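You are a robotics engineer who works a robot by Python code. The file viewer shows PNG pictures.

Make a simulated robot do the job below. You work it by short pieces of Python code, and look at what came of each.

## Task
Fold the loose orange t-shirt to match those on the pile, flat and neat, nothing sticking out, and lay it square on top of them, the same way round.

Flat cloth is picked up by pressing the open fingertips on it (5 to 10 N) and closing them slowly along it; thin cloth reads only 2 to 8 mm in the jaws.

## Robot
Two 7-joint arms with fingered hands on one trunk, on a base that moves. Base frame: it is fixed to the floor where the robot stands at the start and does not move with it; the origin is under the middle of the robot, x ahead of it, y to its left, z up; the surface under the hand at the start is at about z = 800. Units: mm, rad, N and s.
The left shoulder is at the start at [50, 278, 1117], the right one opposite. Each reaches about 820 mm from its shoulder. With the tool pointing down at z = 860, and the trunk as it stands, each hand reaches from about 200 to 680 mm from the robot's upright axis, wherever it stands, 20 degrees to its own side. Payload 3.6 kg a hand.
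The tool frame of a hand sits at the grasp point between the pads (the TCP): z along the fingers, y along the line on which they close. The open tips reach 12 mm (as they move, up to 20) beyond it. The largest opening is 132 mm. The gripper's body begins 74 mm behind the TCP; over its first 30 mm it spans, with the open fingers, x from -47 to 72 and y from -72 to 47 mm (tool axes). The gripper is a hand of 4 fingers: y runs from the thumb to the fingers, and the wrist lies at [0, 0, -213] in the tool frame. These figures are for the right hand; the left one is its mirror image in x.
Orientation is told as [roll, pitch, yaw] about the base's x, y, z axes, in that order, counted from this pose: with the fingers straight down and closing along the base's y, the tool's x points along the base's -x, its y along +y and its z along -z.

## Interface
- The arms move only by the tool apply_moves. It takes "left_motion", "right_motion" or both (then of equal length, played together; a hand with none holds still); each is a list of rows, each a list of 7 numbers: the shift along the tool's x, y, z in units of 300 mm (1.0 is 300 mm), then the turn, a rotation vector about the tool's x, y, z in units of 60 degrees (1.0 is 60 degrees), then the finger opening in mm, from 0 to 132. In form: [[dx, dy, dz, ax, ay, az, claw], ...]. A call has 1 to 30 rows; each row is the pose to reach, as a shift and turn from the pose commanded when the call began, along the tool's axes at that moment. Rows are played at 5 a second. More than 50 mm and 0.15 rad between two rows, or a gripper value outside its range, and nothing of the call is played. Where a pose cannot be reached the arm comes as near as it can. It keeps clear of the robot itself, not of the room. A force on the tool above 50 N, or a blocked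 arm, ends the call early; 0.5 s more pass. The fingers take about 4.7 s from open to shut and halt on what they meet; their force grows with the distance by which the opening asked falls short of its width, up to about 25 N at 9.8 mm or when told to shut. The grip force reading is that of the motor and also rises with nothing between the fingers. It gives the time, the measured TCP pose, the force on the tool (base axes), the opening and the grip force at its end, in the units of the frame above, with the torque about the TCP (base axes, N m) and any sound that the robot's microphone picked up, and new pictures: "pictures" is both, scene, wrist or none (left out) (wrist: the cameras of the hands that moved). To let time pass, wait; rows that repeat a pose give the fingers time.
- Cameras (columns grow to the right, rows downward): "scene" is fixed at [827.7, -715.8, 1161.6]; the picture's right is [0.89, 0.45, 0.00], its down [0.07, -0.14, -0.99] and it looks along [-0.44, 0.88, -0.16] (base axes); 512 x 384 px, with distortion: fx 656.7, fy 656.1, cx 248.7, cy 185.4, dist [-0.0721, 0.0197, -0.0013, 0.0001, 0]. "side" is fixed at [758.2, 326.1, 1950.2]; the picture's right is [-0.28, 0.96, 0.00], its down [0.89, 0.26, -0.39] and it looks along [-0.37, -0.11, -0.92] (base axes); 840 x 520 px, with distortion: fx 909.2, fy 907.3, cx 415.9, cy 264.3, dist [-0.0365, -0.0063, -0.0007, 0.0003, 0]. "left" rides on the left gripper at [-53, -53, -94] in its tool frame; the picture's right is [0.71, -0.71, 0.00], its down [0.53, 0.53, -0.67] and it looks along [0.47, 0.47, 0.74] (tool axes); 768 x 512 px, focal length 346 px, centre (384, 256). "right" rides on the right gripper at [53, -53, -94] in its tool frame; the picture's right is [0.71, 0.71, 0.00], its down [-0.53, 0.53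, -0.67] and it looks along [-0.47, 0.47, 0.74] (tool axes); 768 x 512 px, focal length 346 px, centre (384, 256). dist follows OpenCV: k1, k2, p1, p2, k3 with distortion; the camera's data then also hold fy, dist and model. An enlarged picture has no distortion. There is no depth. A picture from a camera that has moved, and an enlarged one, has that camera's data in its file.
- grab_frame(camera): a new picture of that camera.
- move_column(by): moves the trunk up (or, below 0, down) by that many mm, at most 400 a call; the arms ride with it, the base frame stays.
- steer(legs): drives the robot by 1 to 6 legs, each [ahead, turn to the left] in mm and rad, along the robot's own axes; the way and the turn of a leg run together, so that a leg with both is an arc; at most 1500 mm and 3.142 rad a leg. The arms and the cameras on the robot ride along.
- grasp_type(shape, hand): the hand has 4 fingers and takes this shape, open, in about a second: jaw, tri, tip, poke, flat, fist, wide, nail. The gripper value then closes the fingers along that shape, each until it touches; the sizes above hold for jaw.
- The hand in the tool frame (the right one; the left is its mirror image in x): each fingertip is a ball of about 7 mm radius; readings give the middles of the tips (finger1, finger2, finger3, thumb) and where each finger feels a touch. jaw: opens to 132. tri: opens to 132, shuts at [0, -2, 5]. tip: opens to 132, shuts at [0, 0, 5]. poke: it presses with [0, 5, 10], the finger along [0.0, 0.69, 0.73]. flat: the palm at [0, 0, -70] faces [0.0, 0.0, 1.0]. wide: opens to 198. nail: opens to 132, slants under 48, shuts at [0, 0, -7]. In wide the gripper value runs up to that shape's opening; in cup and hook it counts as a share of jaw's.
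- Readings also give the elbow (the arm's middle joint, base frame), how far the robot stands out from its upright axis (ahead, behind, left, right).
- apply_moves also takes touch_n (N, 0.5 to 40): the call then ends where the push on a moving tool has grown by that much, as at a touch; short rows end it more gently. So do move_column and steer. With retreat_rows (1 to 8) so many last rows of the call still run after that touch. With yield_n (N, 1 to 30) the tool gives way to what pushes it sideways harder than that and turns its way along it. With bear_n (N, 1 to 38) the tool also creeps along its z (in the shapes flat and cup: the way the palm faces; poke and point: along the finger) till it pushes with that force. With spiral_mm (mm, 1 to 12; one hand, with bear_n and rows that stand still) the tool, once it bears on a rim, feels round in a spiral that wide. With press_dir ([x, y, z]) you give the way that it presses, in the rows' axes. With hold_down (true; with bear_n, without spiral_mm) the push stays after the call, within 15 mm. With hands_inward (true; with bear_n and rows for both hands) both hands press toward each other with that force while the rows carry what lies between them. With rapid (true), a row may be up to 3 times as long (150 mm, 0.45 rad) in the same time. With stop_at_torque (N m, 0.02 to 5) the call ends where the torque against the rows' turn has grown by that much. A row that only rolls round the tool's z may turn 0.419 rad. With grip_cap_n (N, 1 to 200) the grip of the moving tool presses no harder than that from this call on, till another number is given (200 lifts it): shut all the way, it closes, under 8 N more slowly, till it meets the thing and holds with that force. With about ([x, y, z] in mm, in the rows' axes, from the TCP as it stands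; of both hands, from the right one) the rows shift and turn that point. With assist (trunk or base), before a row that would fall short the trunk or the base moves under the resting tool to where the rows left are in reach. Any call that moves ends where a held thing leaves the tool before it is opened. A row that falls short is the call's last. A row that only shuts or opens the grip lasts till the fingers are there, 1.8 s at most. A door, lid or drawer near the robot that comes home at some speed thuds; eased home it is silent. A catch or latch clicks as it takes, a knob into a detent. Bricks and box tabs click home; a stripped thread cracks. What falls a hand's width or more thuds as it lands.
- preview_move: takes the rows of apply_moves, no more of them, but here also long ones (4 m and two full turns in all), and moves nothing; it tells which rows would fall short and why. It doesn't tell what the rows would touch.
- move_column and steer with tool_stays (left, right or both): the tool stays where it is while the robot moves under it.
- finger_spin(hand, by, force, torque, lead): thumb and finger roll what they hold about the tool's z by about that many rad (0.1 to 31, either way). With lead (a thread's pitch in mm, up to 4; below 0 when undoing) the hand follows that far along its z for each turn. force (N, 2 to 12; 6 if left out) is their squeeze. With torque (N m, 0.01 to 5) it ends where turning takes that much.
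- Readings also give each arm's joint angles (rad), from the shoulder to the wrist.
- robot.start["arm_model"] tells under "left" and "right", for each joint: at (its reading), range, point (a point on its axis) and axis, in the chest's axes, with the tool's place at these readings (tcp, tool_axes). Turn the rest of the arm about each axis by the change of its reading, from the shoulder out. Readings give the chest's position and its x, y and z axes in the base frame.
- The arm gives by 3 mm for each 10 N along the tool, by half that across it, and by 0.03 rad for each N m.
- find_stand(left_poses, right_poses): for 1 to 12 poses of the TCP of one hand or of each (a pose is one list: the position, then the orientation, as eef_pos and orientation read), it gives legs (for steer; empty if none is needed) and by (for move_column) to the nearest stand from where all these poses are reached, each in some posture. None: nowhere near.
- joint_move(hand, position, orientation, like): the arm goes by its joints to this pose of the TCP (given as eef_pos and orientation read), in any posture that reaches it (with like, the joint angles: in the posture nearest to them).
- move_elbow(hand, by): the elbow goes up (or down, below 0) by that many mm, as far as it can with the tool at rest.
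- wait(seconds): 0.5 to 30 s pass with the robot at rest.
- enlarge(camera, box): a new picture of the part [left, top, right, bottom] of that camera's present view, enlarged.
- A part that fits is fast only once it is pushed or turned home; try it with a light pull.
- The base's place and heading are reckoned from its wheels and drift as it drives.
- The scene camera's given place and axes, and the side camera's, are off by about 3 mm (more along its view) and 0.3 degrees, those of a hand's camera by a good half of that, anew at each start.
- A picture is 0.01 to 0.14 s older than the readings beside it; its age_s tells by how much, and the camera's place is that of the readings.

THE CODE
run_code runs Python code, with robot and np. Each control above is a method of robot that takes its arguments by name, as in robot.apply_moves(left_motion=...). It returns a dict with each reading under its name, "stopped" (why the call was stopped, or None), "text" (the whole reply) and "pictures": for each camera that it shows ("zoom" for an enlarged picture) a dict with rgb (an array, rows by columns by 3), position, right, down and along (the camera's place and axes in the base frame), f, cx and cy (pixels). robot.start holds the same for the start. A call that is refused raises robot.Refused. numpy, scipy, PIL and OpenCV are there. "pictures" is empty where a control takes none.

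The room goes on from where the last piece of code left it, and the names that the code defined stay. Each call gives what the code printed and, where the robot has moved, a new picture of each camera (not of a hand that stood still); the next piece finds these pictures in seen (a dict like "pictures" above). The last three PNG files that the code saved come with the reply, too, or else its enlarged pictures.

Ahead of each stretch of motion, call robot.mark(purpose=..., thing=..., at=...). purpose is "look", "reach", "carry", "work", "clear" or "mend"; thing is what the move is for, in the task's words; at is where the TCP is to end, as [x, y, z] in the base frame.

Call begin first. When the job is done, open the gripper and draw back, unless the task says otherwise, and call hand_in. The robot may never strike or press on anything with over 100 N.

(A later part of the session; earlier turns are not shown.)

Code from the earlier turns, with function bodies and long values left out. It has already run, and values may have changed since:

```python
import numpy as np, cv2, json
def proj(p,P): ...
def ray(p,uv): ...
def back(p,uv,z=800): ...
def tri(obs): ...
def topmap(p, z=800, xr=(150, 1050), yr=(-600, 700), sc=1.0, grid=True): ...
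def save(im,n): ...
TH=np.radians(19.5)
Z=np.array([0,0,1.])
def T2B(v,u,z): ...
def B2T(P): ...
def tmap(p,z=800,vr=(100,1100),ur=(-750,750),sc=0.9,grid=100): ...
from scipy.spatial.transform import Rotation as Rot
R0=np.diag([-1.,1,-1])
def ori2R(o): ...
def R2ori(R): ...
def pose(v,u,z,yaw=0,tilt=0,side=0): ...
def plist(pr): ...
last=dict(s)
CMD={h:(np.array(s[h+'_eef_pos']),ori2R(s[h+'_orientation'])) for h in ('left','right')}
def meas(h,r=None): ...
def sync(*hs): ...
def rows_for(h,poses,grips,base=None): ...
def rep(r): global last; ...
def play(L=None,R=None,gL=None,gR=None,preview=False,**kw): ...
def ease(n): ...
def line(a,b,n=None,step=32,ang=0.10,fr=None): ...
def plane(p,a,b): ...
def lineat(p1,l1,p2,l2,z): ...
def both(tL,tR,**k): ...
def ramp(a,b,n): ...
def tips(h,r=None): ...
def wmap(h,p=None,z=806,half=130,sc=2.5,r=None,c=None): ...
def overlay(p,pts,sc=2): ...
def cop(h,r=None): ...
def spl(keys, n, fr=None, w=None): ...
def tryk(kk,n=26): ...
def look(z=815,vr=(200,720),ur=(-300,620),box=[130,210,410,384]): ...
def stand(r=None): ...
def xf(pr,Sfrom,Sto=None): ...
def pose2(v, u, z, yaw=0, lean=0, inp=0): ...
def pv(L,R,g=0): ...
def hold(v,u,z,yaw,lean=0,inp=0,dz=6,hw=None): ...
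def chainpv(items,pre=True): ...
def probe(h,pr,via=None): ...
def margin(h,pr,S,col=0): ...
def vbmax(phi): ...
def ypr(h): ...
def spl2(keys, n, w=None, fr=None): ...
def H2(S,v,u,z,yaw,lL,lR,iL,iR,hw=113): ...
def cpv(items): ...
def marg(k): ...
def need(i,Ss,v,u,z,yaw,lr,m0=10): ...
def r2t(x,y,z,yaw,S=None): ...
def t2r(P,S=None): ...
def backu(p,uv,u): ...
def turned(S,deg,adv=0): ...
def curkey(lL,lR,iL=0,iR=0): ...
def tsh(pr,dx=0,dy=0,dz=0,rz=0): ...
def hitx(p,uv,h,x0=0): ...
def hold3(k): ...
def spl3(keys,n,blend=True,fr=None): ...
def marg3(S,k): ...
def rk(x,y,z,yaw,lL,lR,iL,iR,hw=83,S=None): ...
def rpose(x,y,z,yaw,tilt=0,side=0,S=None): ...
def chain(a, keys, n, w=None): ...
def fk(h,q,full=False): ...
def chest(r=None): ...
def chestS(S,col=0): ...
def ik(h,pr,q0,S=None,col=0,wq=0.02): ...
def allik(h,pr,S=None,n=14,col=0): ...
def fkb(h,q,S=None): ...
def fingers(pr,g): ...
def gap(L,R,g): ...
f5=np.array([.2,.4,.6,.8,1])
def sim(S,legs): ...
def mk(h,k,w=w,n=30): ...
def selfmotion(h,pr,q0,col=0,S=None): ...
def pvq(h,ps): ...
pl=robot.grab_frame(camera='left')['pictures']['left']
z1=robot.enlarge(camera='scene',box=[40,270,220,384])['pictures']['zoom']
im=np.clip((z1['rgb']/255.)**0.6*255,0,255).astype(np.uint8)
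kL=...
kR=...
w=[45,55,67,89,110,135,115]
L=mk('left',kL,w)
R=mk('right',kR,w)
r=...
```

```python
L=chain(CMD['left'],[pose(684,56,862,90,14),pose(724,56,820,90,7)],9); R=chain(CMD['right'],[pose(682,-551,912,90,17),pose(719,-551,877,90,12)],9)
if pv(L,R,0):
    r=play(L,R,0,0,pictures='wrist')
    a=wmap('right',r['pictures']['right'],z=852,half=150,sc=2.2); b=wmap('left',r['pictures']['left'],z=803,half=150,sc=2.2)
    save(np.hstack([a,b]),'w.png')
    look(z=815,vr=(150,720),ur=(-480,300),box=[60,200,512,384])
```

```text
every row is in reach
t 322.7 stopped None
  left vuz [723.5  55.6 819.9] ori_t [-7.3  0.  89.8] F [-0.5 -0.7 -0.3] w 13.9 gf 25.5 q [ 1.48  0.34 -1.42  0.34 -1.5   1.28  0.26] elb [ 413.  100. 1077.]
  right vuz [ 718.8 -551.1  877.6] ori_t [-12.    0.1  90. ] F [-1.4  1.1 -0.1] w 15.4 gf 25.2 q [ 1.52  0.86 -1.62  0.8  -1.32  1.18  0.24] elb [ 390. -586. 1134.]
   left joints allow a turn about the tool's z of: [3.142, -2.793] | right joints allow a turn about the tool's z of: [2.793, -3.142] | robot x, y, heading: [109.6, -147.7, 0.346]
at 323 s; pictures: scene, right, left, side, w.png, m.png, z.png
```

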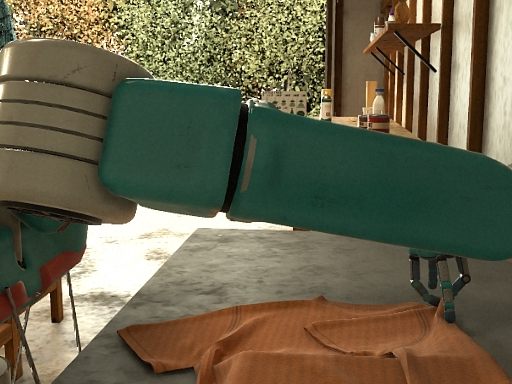

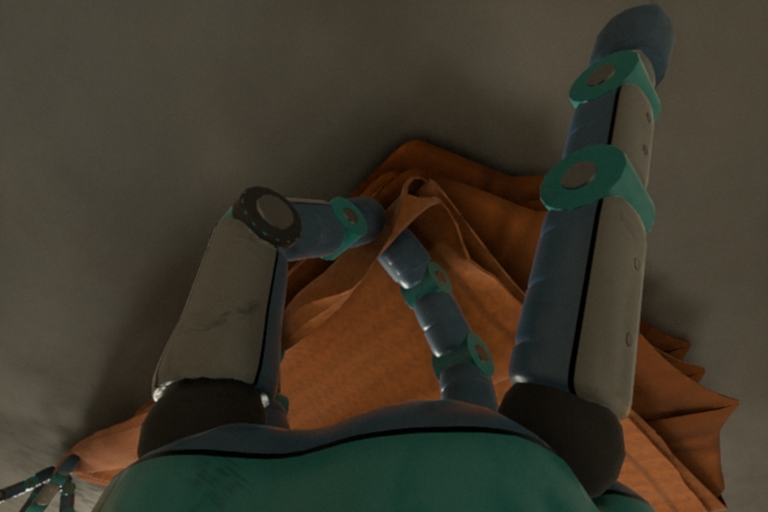

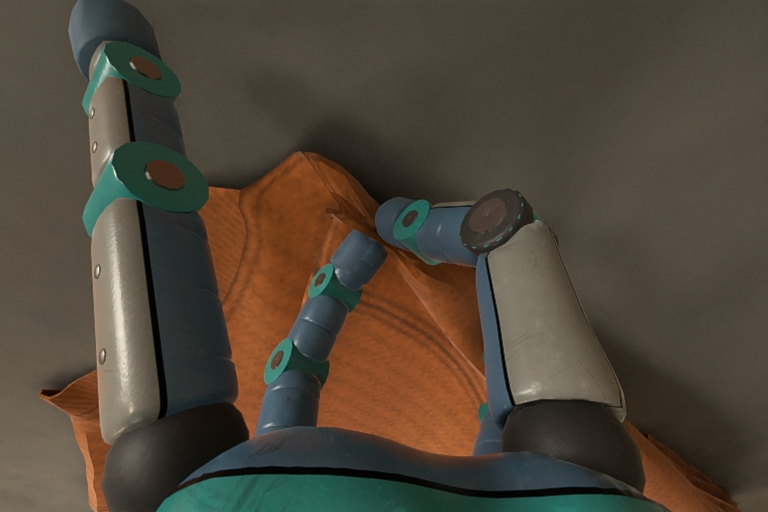

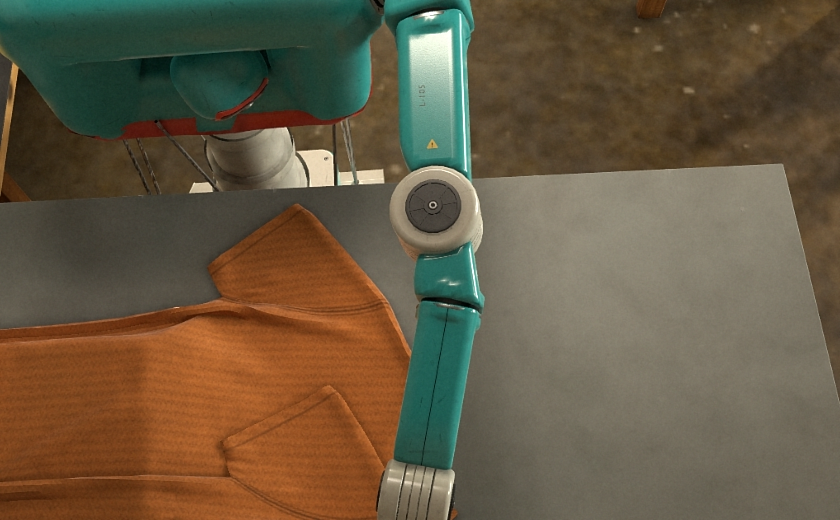

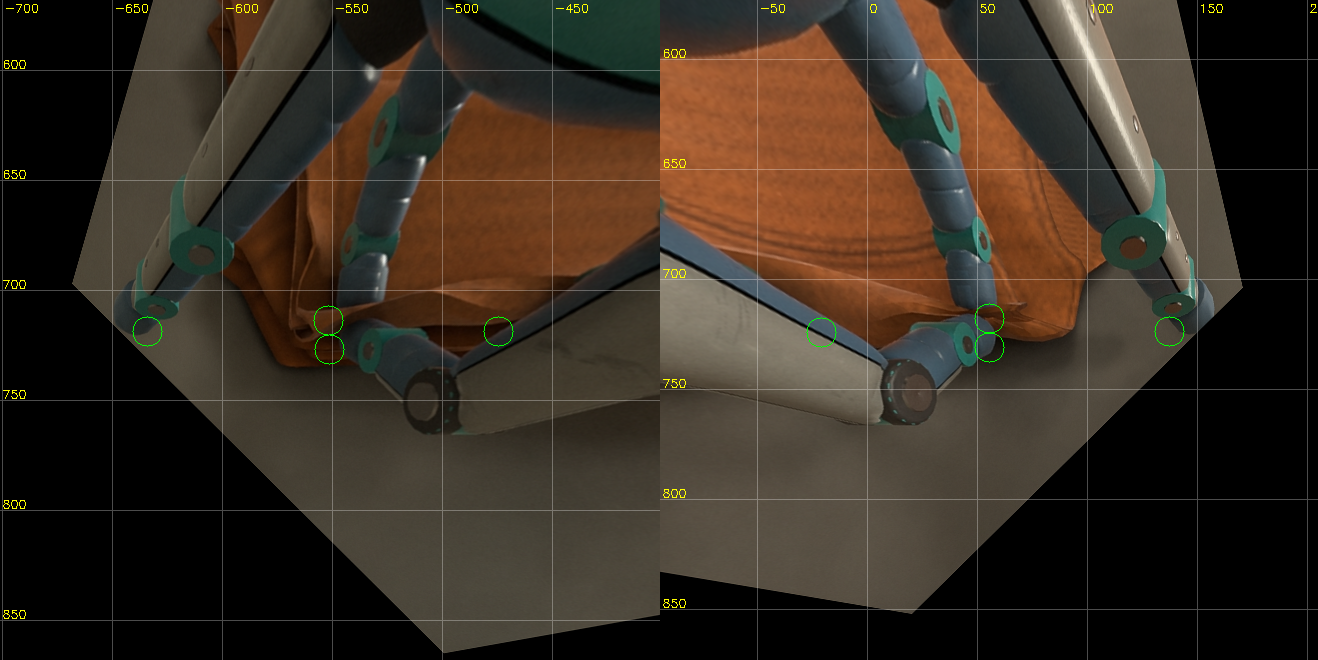

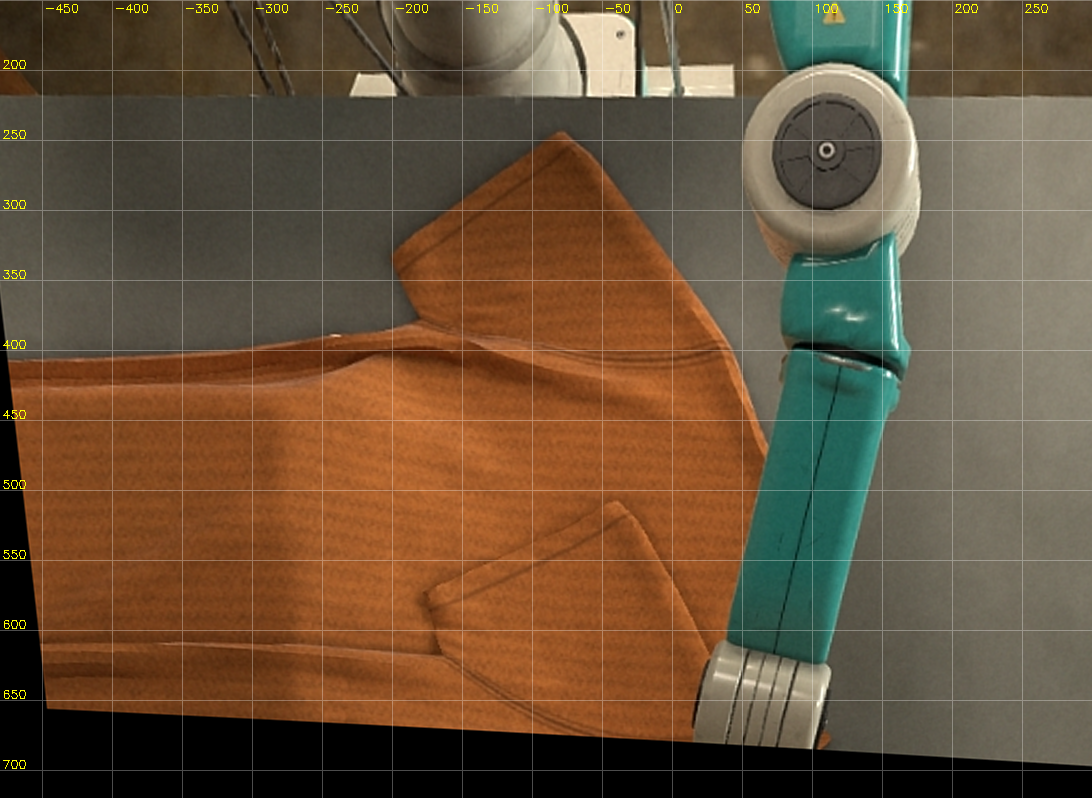

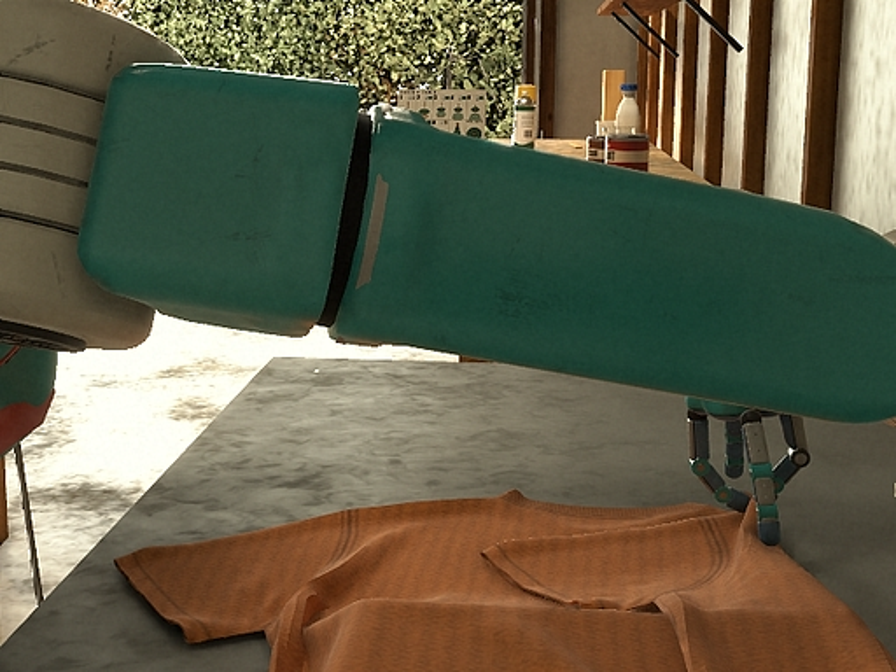

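```python
L1=pose(724,56,817,90,7); R1=pose(719,-551,874,90,12)
L=line(CMD['left'],L1,fr=f5)+chain(L1,[pose(722,56,862,90,8),pose(650,40,930,90,10),pose(440,-60,930,90,8)],18)
R=line(CMD['right'],R1,fr=f5)+chain(R1,[pose(719,-551,925,90,13),pose(650,-560,985,90,14),pose(400,-560,960,90,10)],18)
g=[20,28,36,43,48]+[48]*4+ramp(48,56,14)
if pv(L,R,44):
    robot.mark(purpose='reach',thing='open sleeve and hem of the orange t-shirt',at=[float(x) for x in L[-1][0]])
    r=play(L[:17],R[:17],g[:17],g[:17],pictures='wrist'); pm=r['pictures']
    r=play(L[17:],R[17:],g[17:],g[17:],pictures='wrist')
    save(np.vstack([pm['right']['rgb'],pm['left']['rgb']]),'w.png')
    look(z=815,vr=(150,720),ur=(-480,300),box=[60,200,512,384])
```

```text
every row is in reach
t 328.3 stopped None
  left vuz [5.504e+02 2.000e-01 9.302e+02] ori_t [-9.7  0.1 89.9] F [ 0.4  0.9 -0.5] w 51.3 gf 0.1 q [ 1.61  0.92 -1.39  1.78 -1.59  1.4   1.19] elb [ 374.  253. 1168.]
  right vuz [ 526.4 -563.8  981.3] ori_t [-12.7  -0.1  89.6] F [-0.2  0.2 -0.3] w 53.1 gf 0.1 q [ 1.75  1.57 -1.63  1.91 -1.42  1.26  0.7 ] elb [ 235. -718. 1221.]
   left joints allow a turn about the tool's z of: [4.189, -1.745] | right joints allow a turn about the tool's z of: [2.269, -3.665] | robot x, y, heading: [109.6, -147.7, 0.346]
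t 330.0 stopped None
  left vuz [439.9 -60.2 930.4] ori_t [-8.4 -0.1 90.1] F [-0.2  0.2 -0.2] w 53.9 gf 0.1 q [ 1.67  0.84 -1.39  2.11 -1.58  1.43  1.61] elb [ 384.  226. 1181.]
  right vuz [ 399.6 -559.4  960.1] ori_t [-10.3   0.1  89.7] F [-0.4  0.3 -0.6] w 56.3 gf 0.1 q [ 1.7   1.87 -1.6   2.37 -1.46  1.27  0.85] elb [ 143. -746. 1215.]
   left joints allow a turn about the tool's z of: [4.538, -1.396] | right joints allow a turn about the tool's z of: [2.094, -3.84] | robot x, y, heading: [109.6, -147.7, 0.346]
at 330 s; pictures: scene, right, left, side, w.png, m.png, z.png
```

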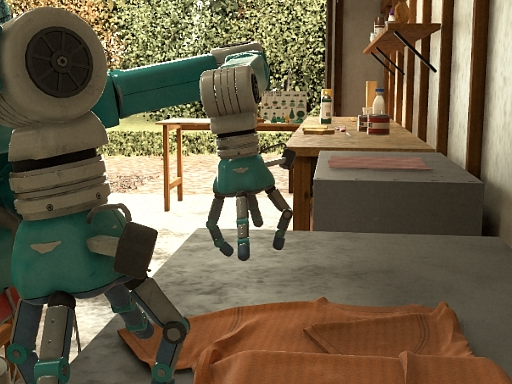

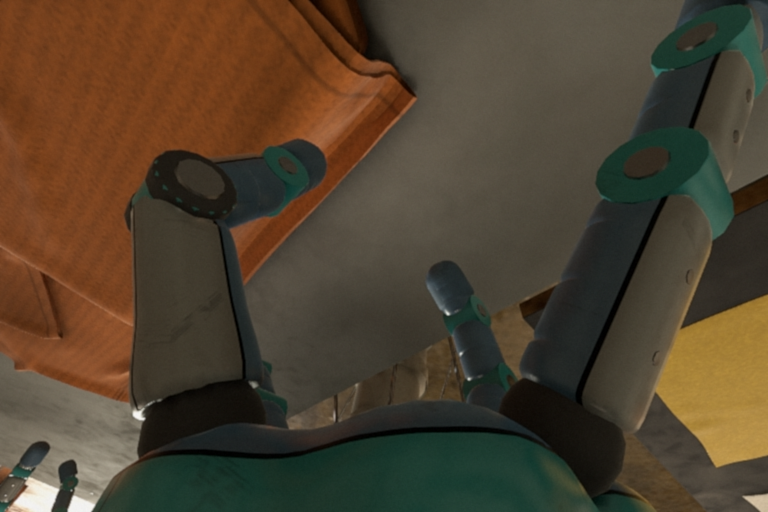

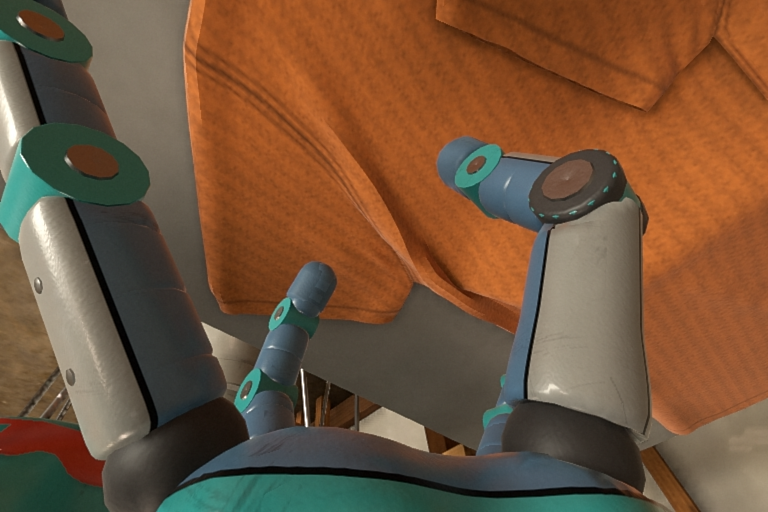

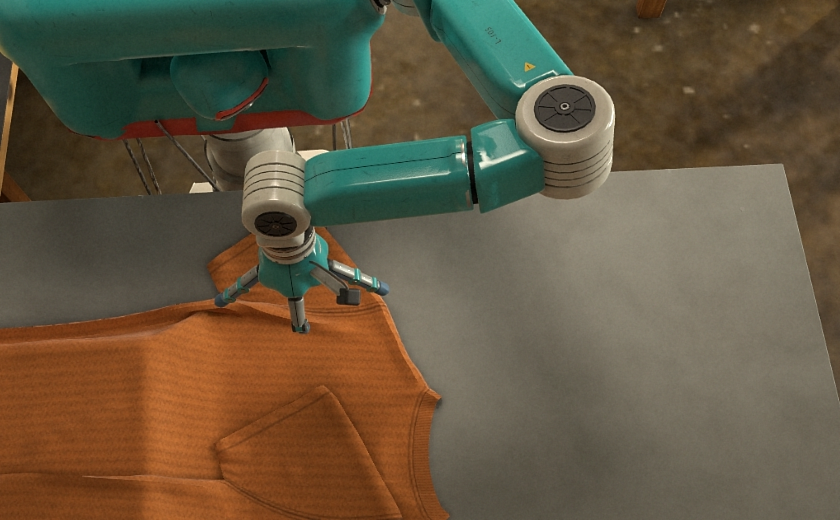

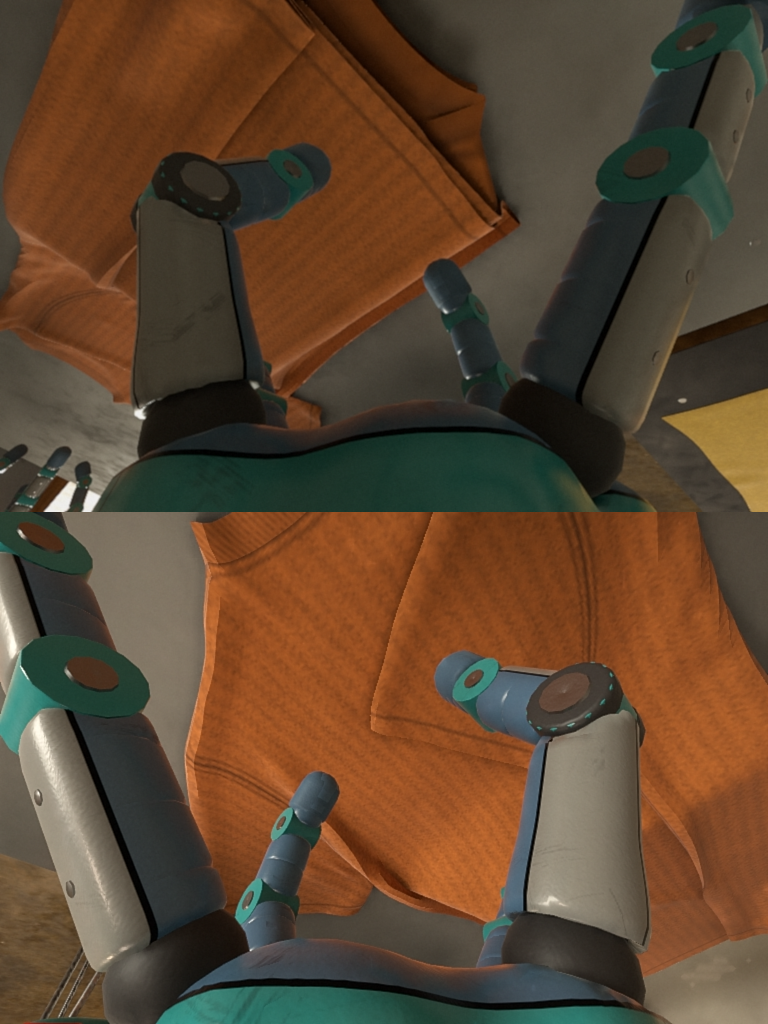

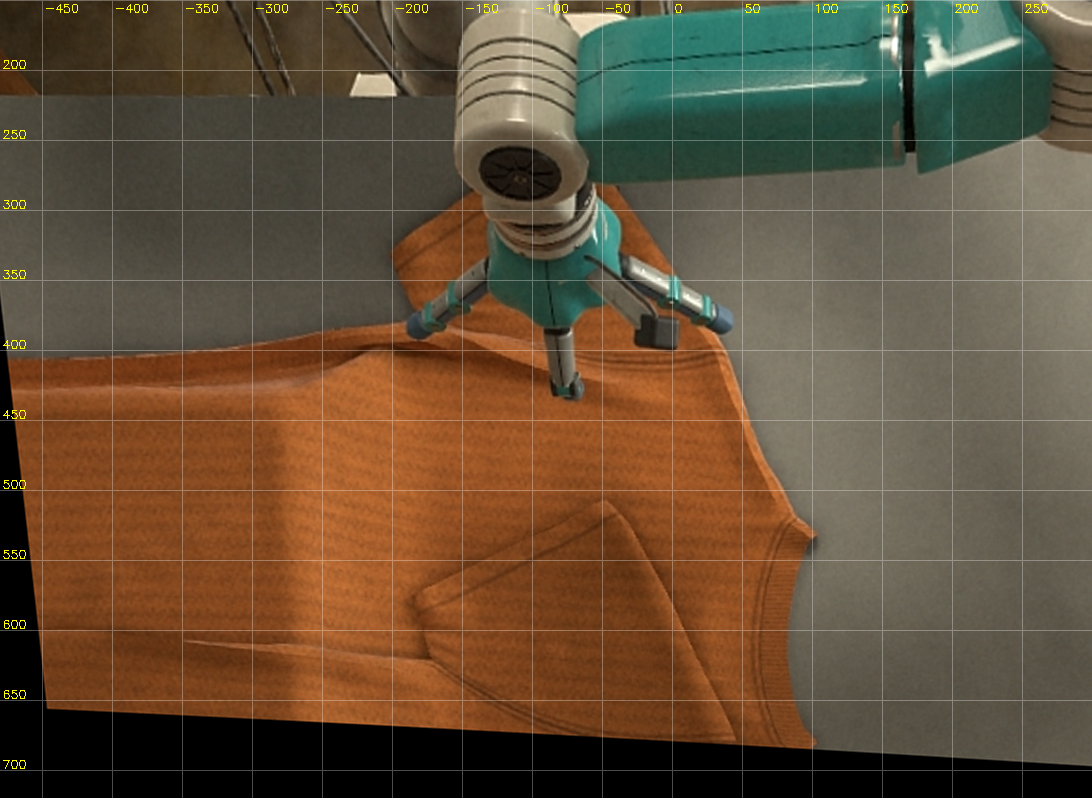

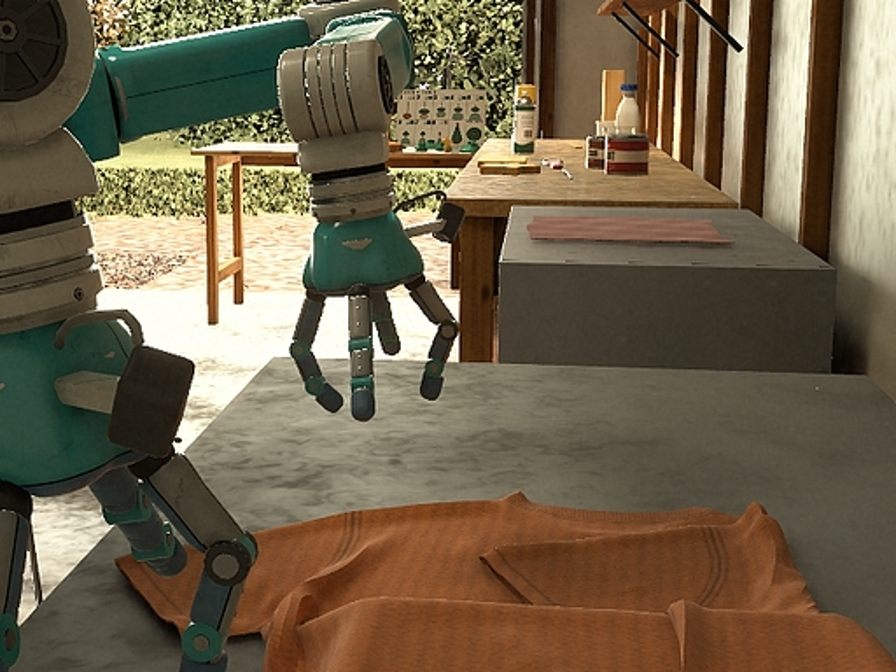

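```python
pr2=seen['right']; pl2=seen['left']
a=tmap(pm['right'],z=853,vr=(370,790),ur=(-640,-180),sc=1.6,grid=50); b=tmap(pm['left'],z=806,vr=(370,790),ur=(-300,160),sc=1.6,grid=50)
save(np.hstack([a,b]),'a.png')
zr=robot.enlarge(camera='right',box=[290,0,460,170])['pictures']['zoom']; save(np.clip((zr['rgb']/255.)**0.6*255,0,255).astype(np.uint8),'b.png')
for u1,u2 in (((519,222),(416,97)),((502,203),(393,66))):
    X,e=tri([(pm['right'],np.array(u1,float)),(pr2,np.array(u2,float))]); print(B2T(X).round(1),e)
z1=robot.enlarge(camera='scene',box=[150,320,270,384])['pictures']['zoom']; im=np.clip((z1['rgb']/255.)**0.6*255,0,255).astype(np.uint8); save(cv2.resize(im,None,fx=2,fy=2,interpolation=cv2.INTER_CUBIC),'z.png')
```

```text
[ 410.9 -573.6  809.5] [array([ 0.5, -0.4]), array([-0.6,  0.5])]
[ 435.  -574.3  811. ] [array([ 1.6, -1.2]), array([-1.8,  1.8])]
at 330 s; pictures: a.png, b.png, z.png
```

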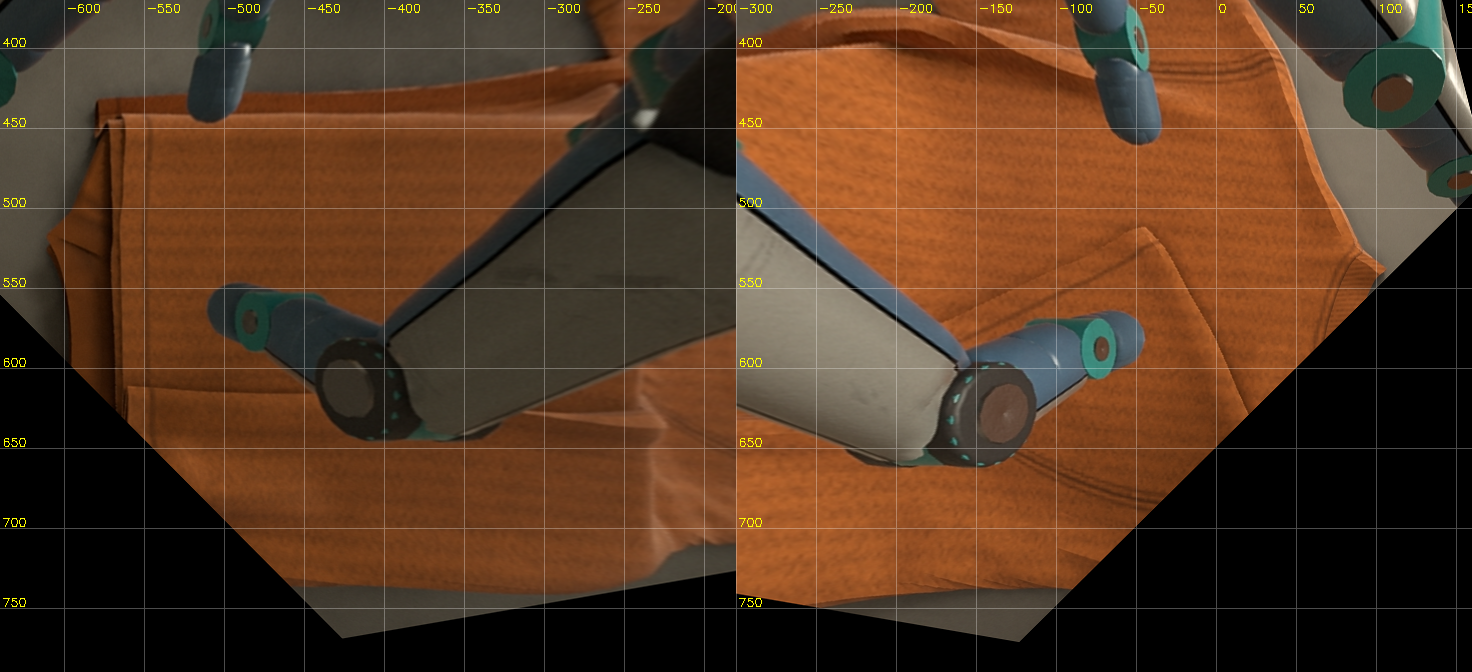

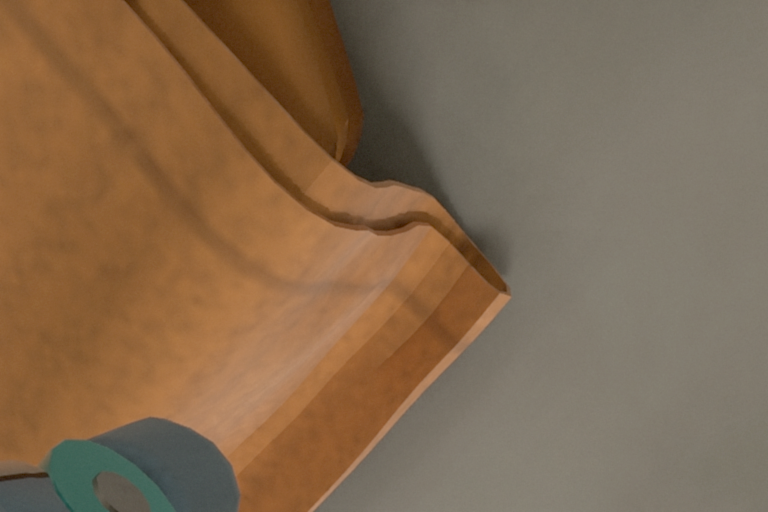

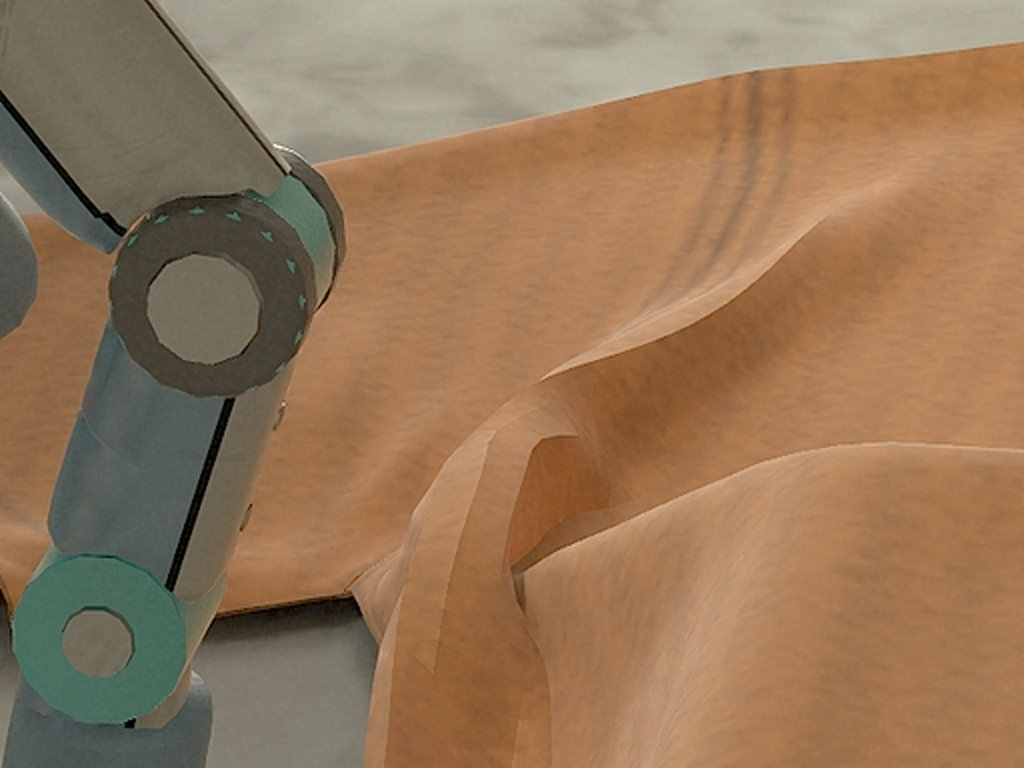

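```python
S=stand()
for bk in (0,30,55,80):
    Sb=(S[0]-bk,S[1],S[2])
    ps_=[xf(p,Sb,S) for p in (pose(284,-88,860,90),pose(284,-88,805,90),pose(310,-88,890,90,3),pose(400,-88,960,90,5),pose(455,-88,975,90,5),pose(560,-88,930,90,0),pose(612,-88,835,90,0))]
    print(bk,pvq('left',ps_))
print(backu(seen['scene'],np.array([[458,316.],[468,347],[441,302]]),60).round(0), backu(seen['scene'],np.array([[468,347]]),-100).round(0))
```

```text
0 ok
30 ok
55 ok
80 left hand would fall short: row 7 (row 7: the arm is stretched; short by 36.0 mm and 0.0 rad; the last pose is in reach with the trunk moved by -150.0
[[744.  60. 797.]
 [763.  60. 746.]
 [717.  60. 819.]] [[ 728. -100.  812.]]
at 330 s; pictures: scene, side
```

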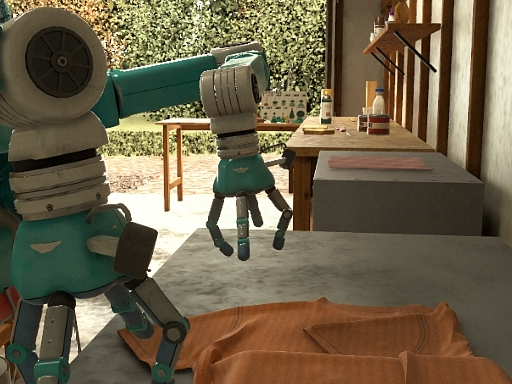

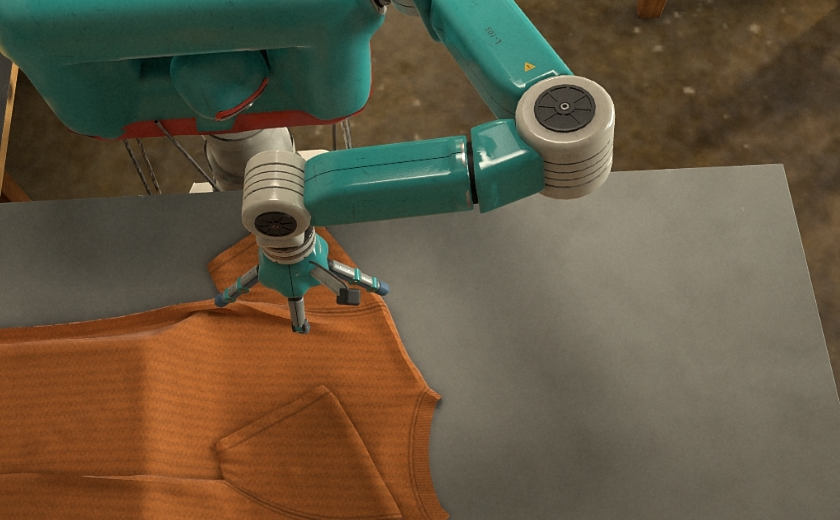

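```python
L=chain(CMD['left'],[pose(340,-82,900,90,4),pose(288,-88,852,90)],9)
if pv(L,None,50):
    robot.mark(purpose='reach',thing='sleeve of the orange t-shirt',at=[float(x) for x in T2B(286,-88,806)])
    r=play(L,None,ramp(56,46,9),pictures='wrist')
    save(wmap('left',r['pictures']['left'],z=800,half=110,sc=3.2),'w.png')
```

```text
every row is in reach
t 332.2 stopped None
  left vuz [287.6 -88.8 852.1] ori_t [-0.3 -0.2 90. ] F [-0.4  0.1 -0.4] w 45.8 gf 0.1 q [ 1.57  0.59 -1.51  2.4  -1.73  1.39  2.12] elb [ 409.  166. 1125.]
  right vuz [ 400.  -559.8  960. ] ori_t [-10.3   0.   89.8] F [-0.6  0.2 -0.5] w 56.3 gf 0.0 q [ 1.7   1.87 -1.61  2.37 -1.47  1.27  0.85] elb [ 144. -746. 1217.]
   left joints allow a turn about the tool's z of: [5.061, -0.873] | robot x, y, heading: [109.6, -147.7, 0.346]
at 332 s; pictures: scene, left, side, w.png
```

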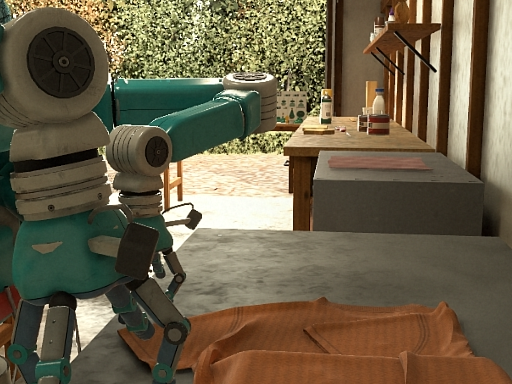

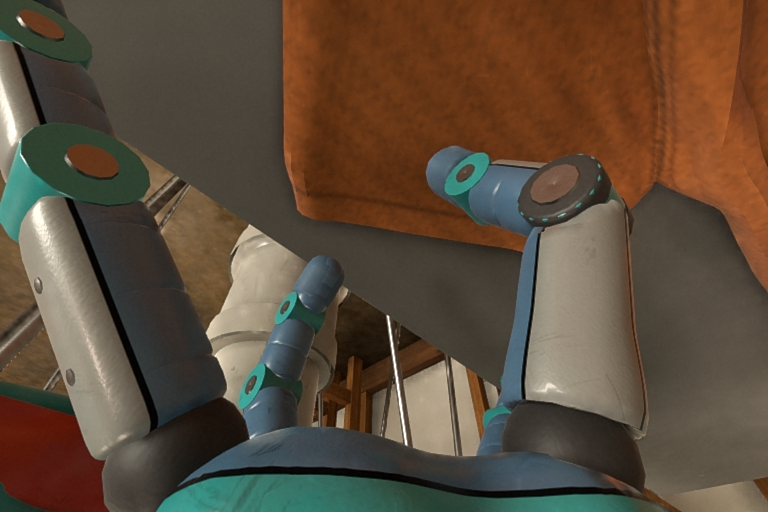

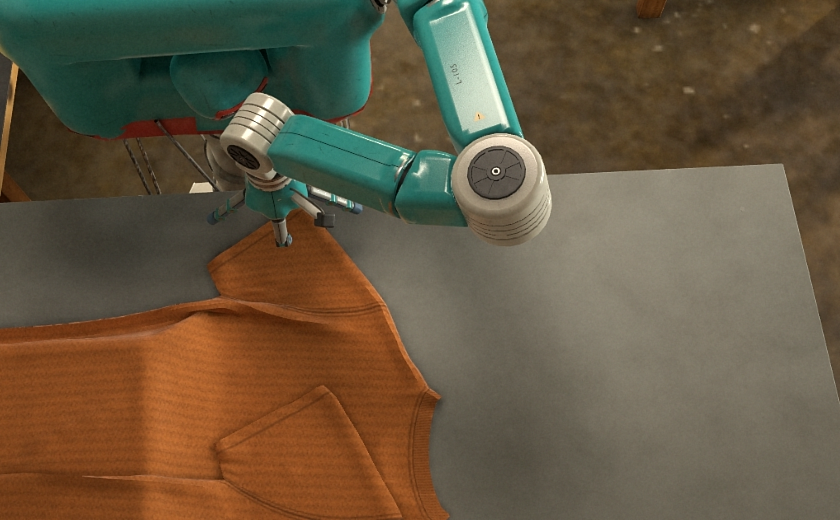

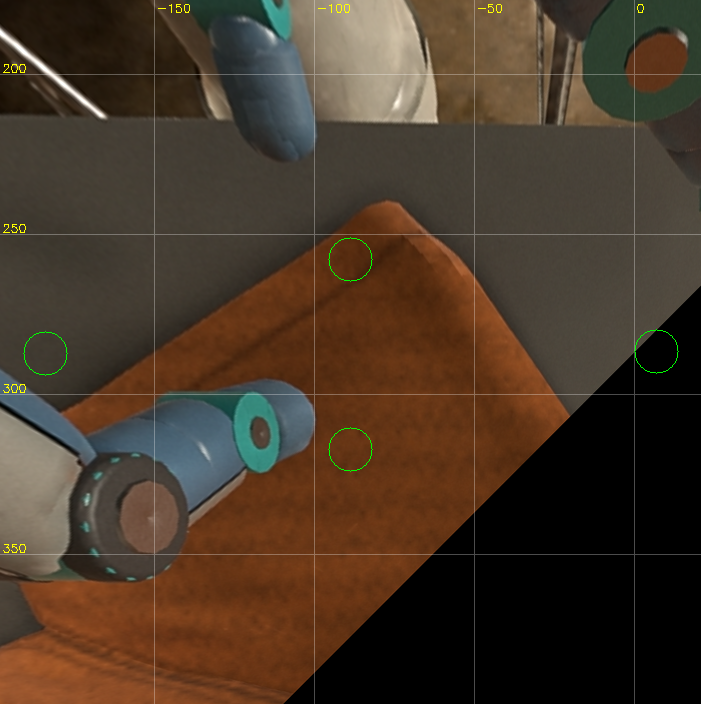

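```python
r=play(line(CMD['left'],pose(287,-83,812,90),4),None,46)
g=[46,46,46]+ramp(46,0,11)+[0,0,0]
robot.mark(purpose='work',thing='sleeve of the orange t-shirt',at=[float(x) for x in T2B(440,-78,972)])
r=play([CMD['left']]*len(g),None,g,bear_n=7.5); print(last['left_fingertips'])
L=chain(CMD['left'],[pose(292,-83,850,90,0),pose(338,-80,925,90,0),pose(440,-76,972,90,0)],13)
r=play(L,None,0)
pr3=robot.grab_frame(camera='right')['pictures']['right']; save(pr3['rgb'],'a.png')
look(z=815,vr=(150,720),ur=(-480,300),box=[60,200,512,384])
```

```text
t 333.6 stopped None
  left vuz [286.5 -83.6 812.2] ori_t [-0.2 -0.1 90. ] F [-0.1  0.6  0.1] w 45.5 gf 0.0 q [ 1.48  0.57 -1.6   2.38 -1.87  1.37  2.12] elb [ 407.  170. 1094.]
  right vuz [ 399.9 -559.6  960.1] ori_t [-10.3   0.1  89.7] F [-0.5  0.2 -0.6] w 56.3 gf 0.1 q [ 1.7   1.87 -1.61  2.37 -1.47  1.27  0.85] elb [ 144. -746. 1217.]
   left joints allow a turn about the tool's z of: [5.411, -1.047] | robot x, y, heading: [109.6, -147.7, 0.346]
t 340.4 stopped None
  left vuz [286.9 -83.9 806.8] ori_t [-0.2  0.  90.1] F [0.5 1.4 7.9] w 15.7 gf 25.2 q [ 1.46  0.57 -1.61  2.37 -1.88  1.37  2.12] elb [ 406.  170. 1089.]
  right vuz [ 399.8 -559.5  960.2] ori_t [-10.3   0.1  89.8] F [-0.7  0.2 -0.5] w 56.3 gf 0.1 q [ 1.7   1.87 -1.61  2.37 -1.47  1.27  0.85] elb [ 144. -746. 1217.]
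   left joints allow a turn about the tool's z of: [5.411, -1.047] | robot x, y, heading: [109.6, -147.7, 0.346]
[[-75.5, -0.4, 3.9], [0.4, 5.5, 0.8], [75.5, 0.4, 2.1], [-0.1, -7.7, 1.9]]
t 343.4 stopped None
  left vuz [440.5 -75.6 969.4] ori_t [ 0.  -0.3 89.7] F [-0.9  0.2 -0.8] w 15.7 gf 24.7 q [ 1.7   0.79 -1.29  1.94 -1.36  1.54  1.49] elb [ 390.  209. 1187.]
  right vuz [ 400.  -559.6  960. ] ori_t [-10.3   0.1  89.8] F [-0.4  0.  -0.5] w 56.3 gf 0.0 q [ 1.7   1.87 -1.6   2.37 -1.46  1.27  0.85] elb [ 144. -746. 1216.]
   left joints allow a turn about the tool's z of: [4.538, -1.571] | robot x, y, heading: [109.6, -147.7, 0.346]
at 344 s; pictures: scene, left, side, a.png, m.png, z.png
```

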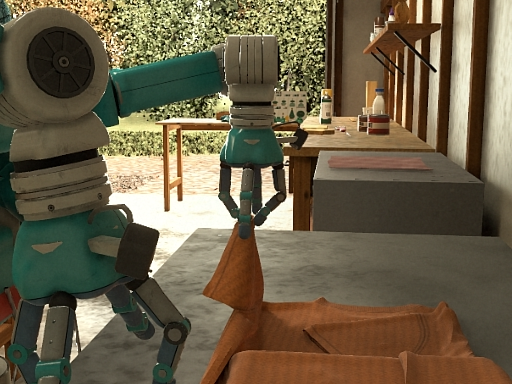

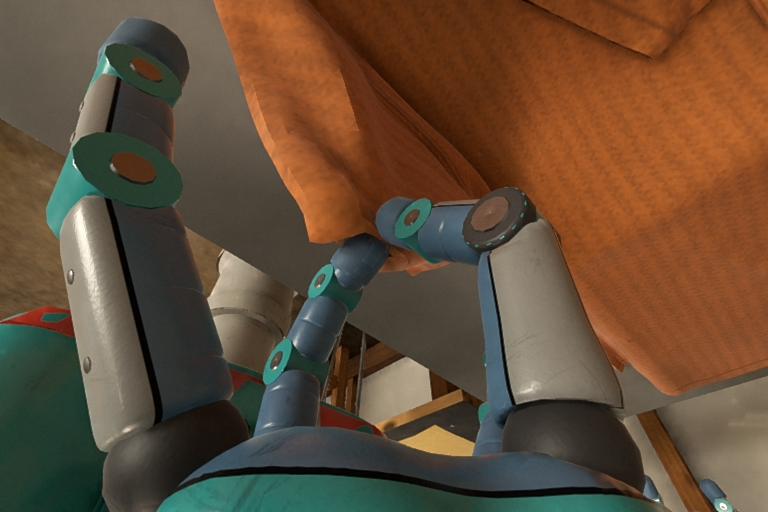

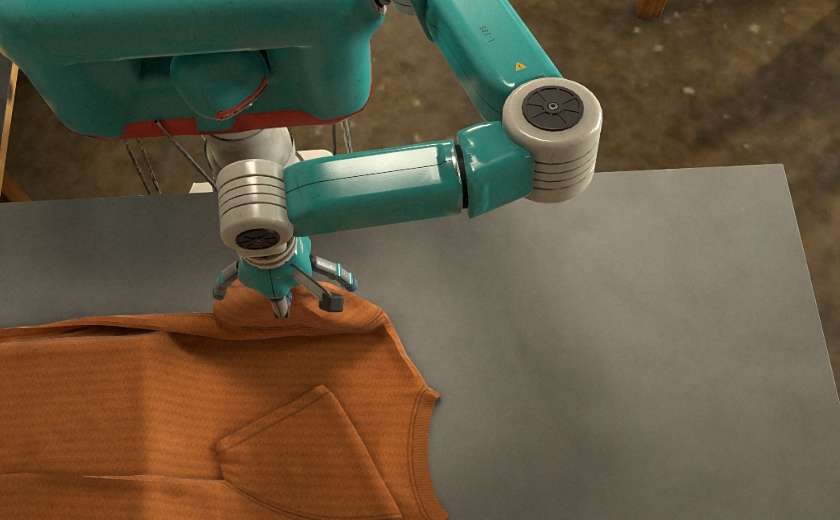

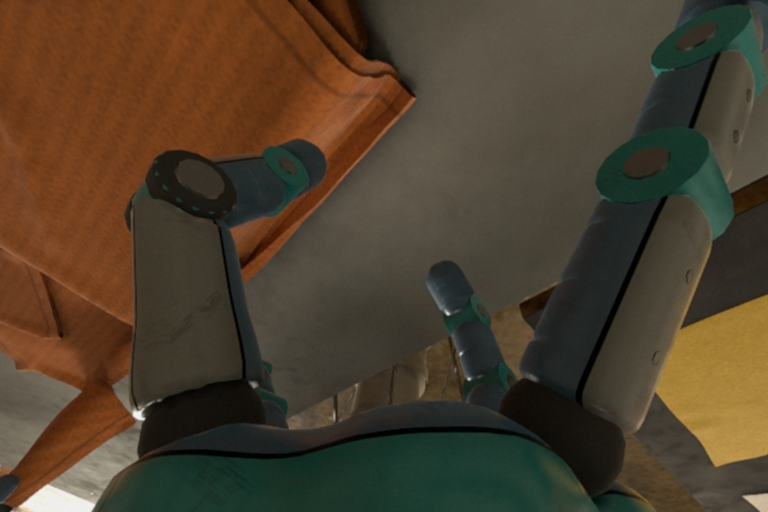

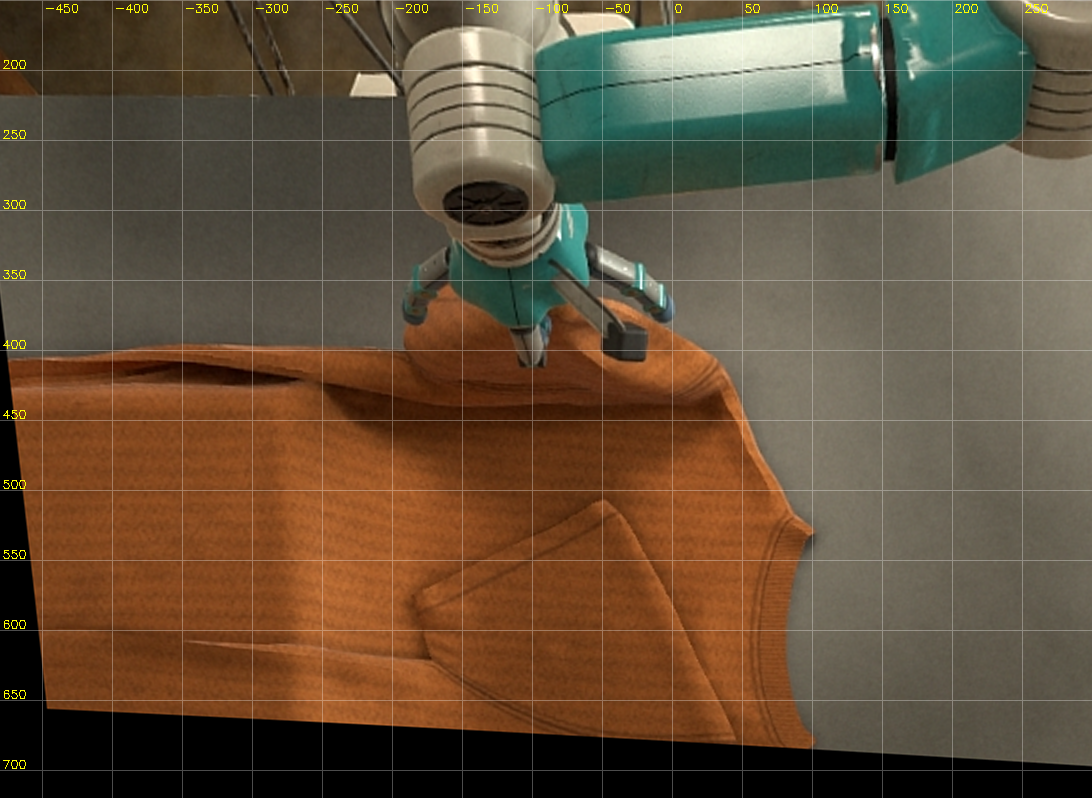

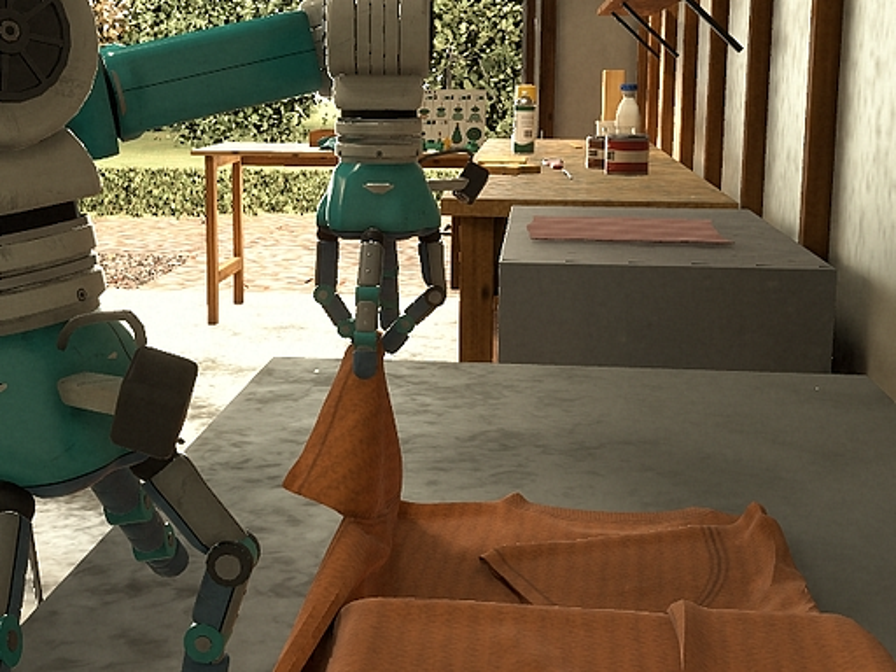

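```python
print(last['right_fingertips'])
def pose3(v,u,z,head=0,tilt=0,yaw=90,side=0):
    R=Rot.from_rotvec(Z*(TH+np.radians(head))).as_matrix()@Rot.from_euler('xyz',[np.radians(side),-np.radians(tilt),0]).as_matrix()@Rot.from_euler('z',np.radians(yaw)).as_matrix()@R0
    return T2B(v,u,z),R
R=chain(CMD['right'],[pose3(396,-552,900,12,20),pose3(398,-548,850,18,25)],9)
if pv(None,R,36):
    robot.mark(purpose='reach',thing='hem corner of the orange t-shirt',at=[float(x) for x in T2B(407,-545,823)])
    r=play(None,R,None,ramp(56,36,9),pictures='wrist'); print(last['right_fingertips']); print(B2T(tips('right')).round(1))
    p=r['pictures']['right']; P=tips('right'); dn=np.array([T2B(*(B2T(P[i])+[9,3,-28])) for i in (1,3)])
    save(overlay(p,np.vstack([dn,T2B(411,-574,810),T2B(411,-545,810),T2B(435,-574,811)]),sc=2)[100:800,400:1300],'w.png')
```

```text
[[95.8, -0.3, -9.7], [0.9, 34.7, 5.6], [-91.7, 0.2, -6.1], [-0.6, -35.1, 5.4]]
every row is in reach
t 346.0 stopped None
  left vuz [440.2 -75.6 969.3] ori_t [-0.1 -0.3 89.8] F [-0.7  0.2 -0.9] w 15.7 gf 25.4 q [ 1.7   0.79 -1.29  1.94 -1.36  1.54  1.49] elb [ 390.  209. 1187.]
  right vuz [ 397.6 -548.   850.2] ori_t [-2.480e+01  1.000e-01  1.077e+02] F [-0.6  0.4 -0.2] w 36.0 gf 0.1 q [ 1.36  1.87 -1.79  2.49 -2.14  0.72  0.85] elb [ 140. -753. 1195.]
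   right joints allow a turn about the tool's z of: [2.094, -3.84] | robot x, y, heading: [109.6, -147.7, 0.346]
[[92.1, -1.2, -5.5], [0.1, 24.8, 5.0], [-91.7, 0.2, -6.1], [-0.4, -24.8, 5.1]]
[[ 424.4 -636.1  855.9]
 [ 378.2 -554.4  835.3]
 [ 367.1 -461.5  855.5]
 [ 420.9 -540.2  856. ]]
at 346 s; pictures: scene, right, side, w.png
```

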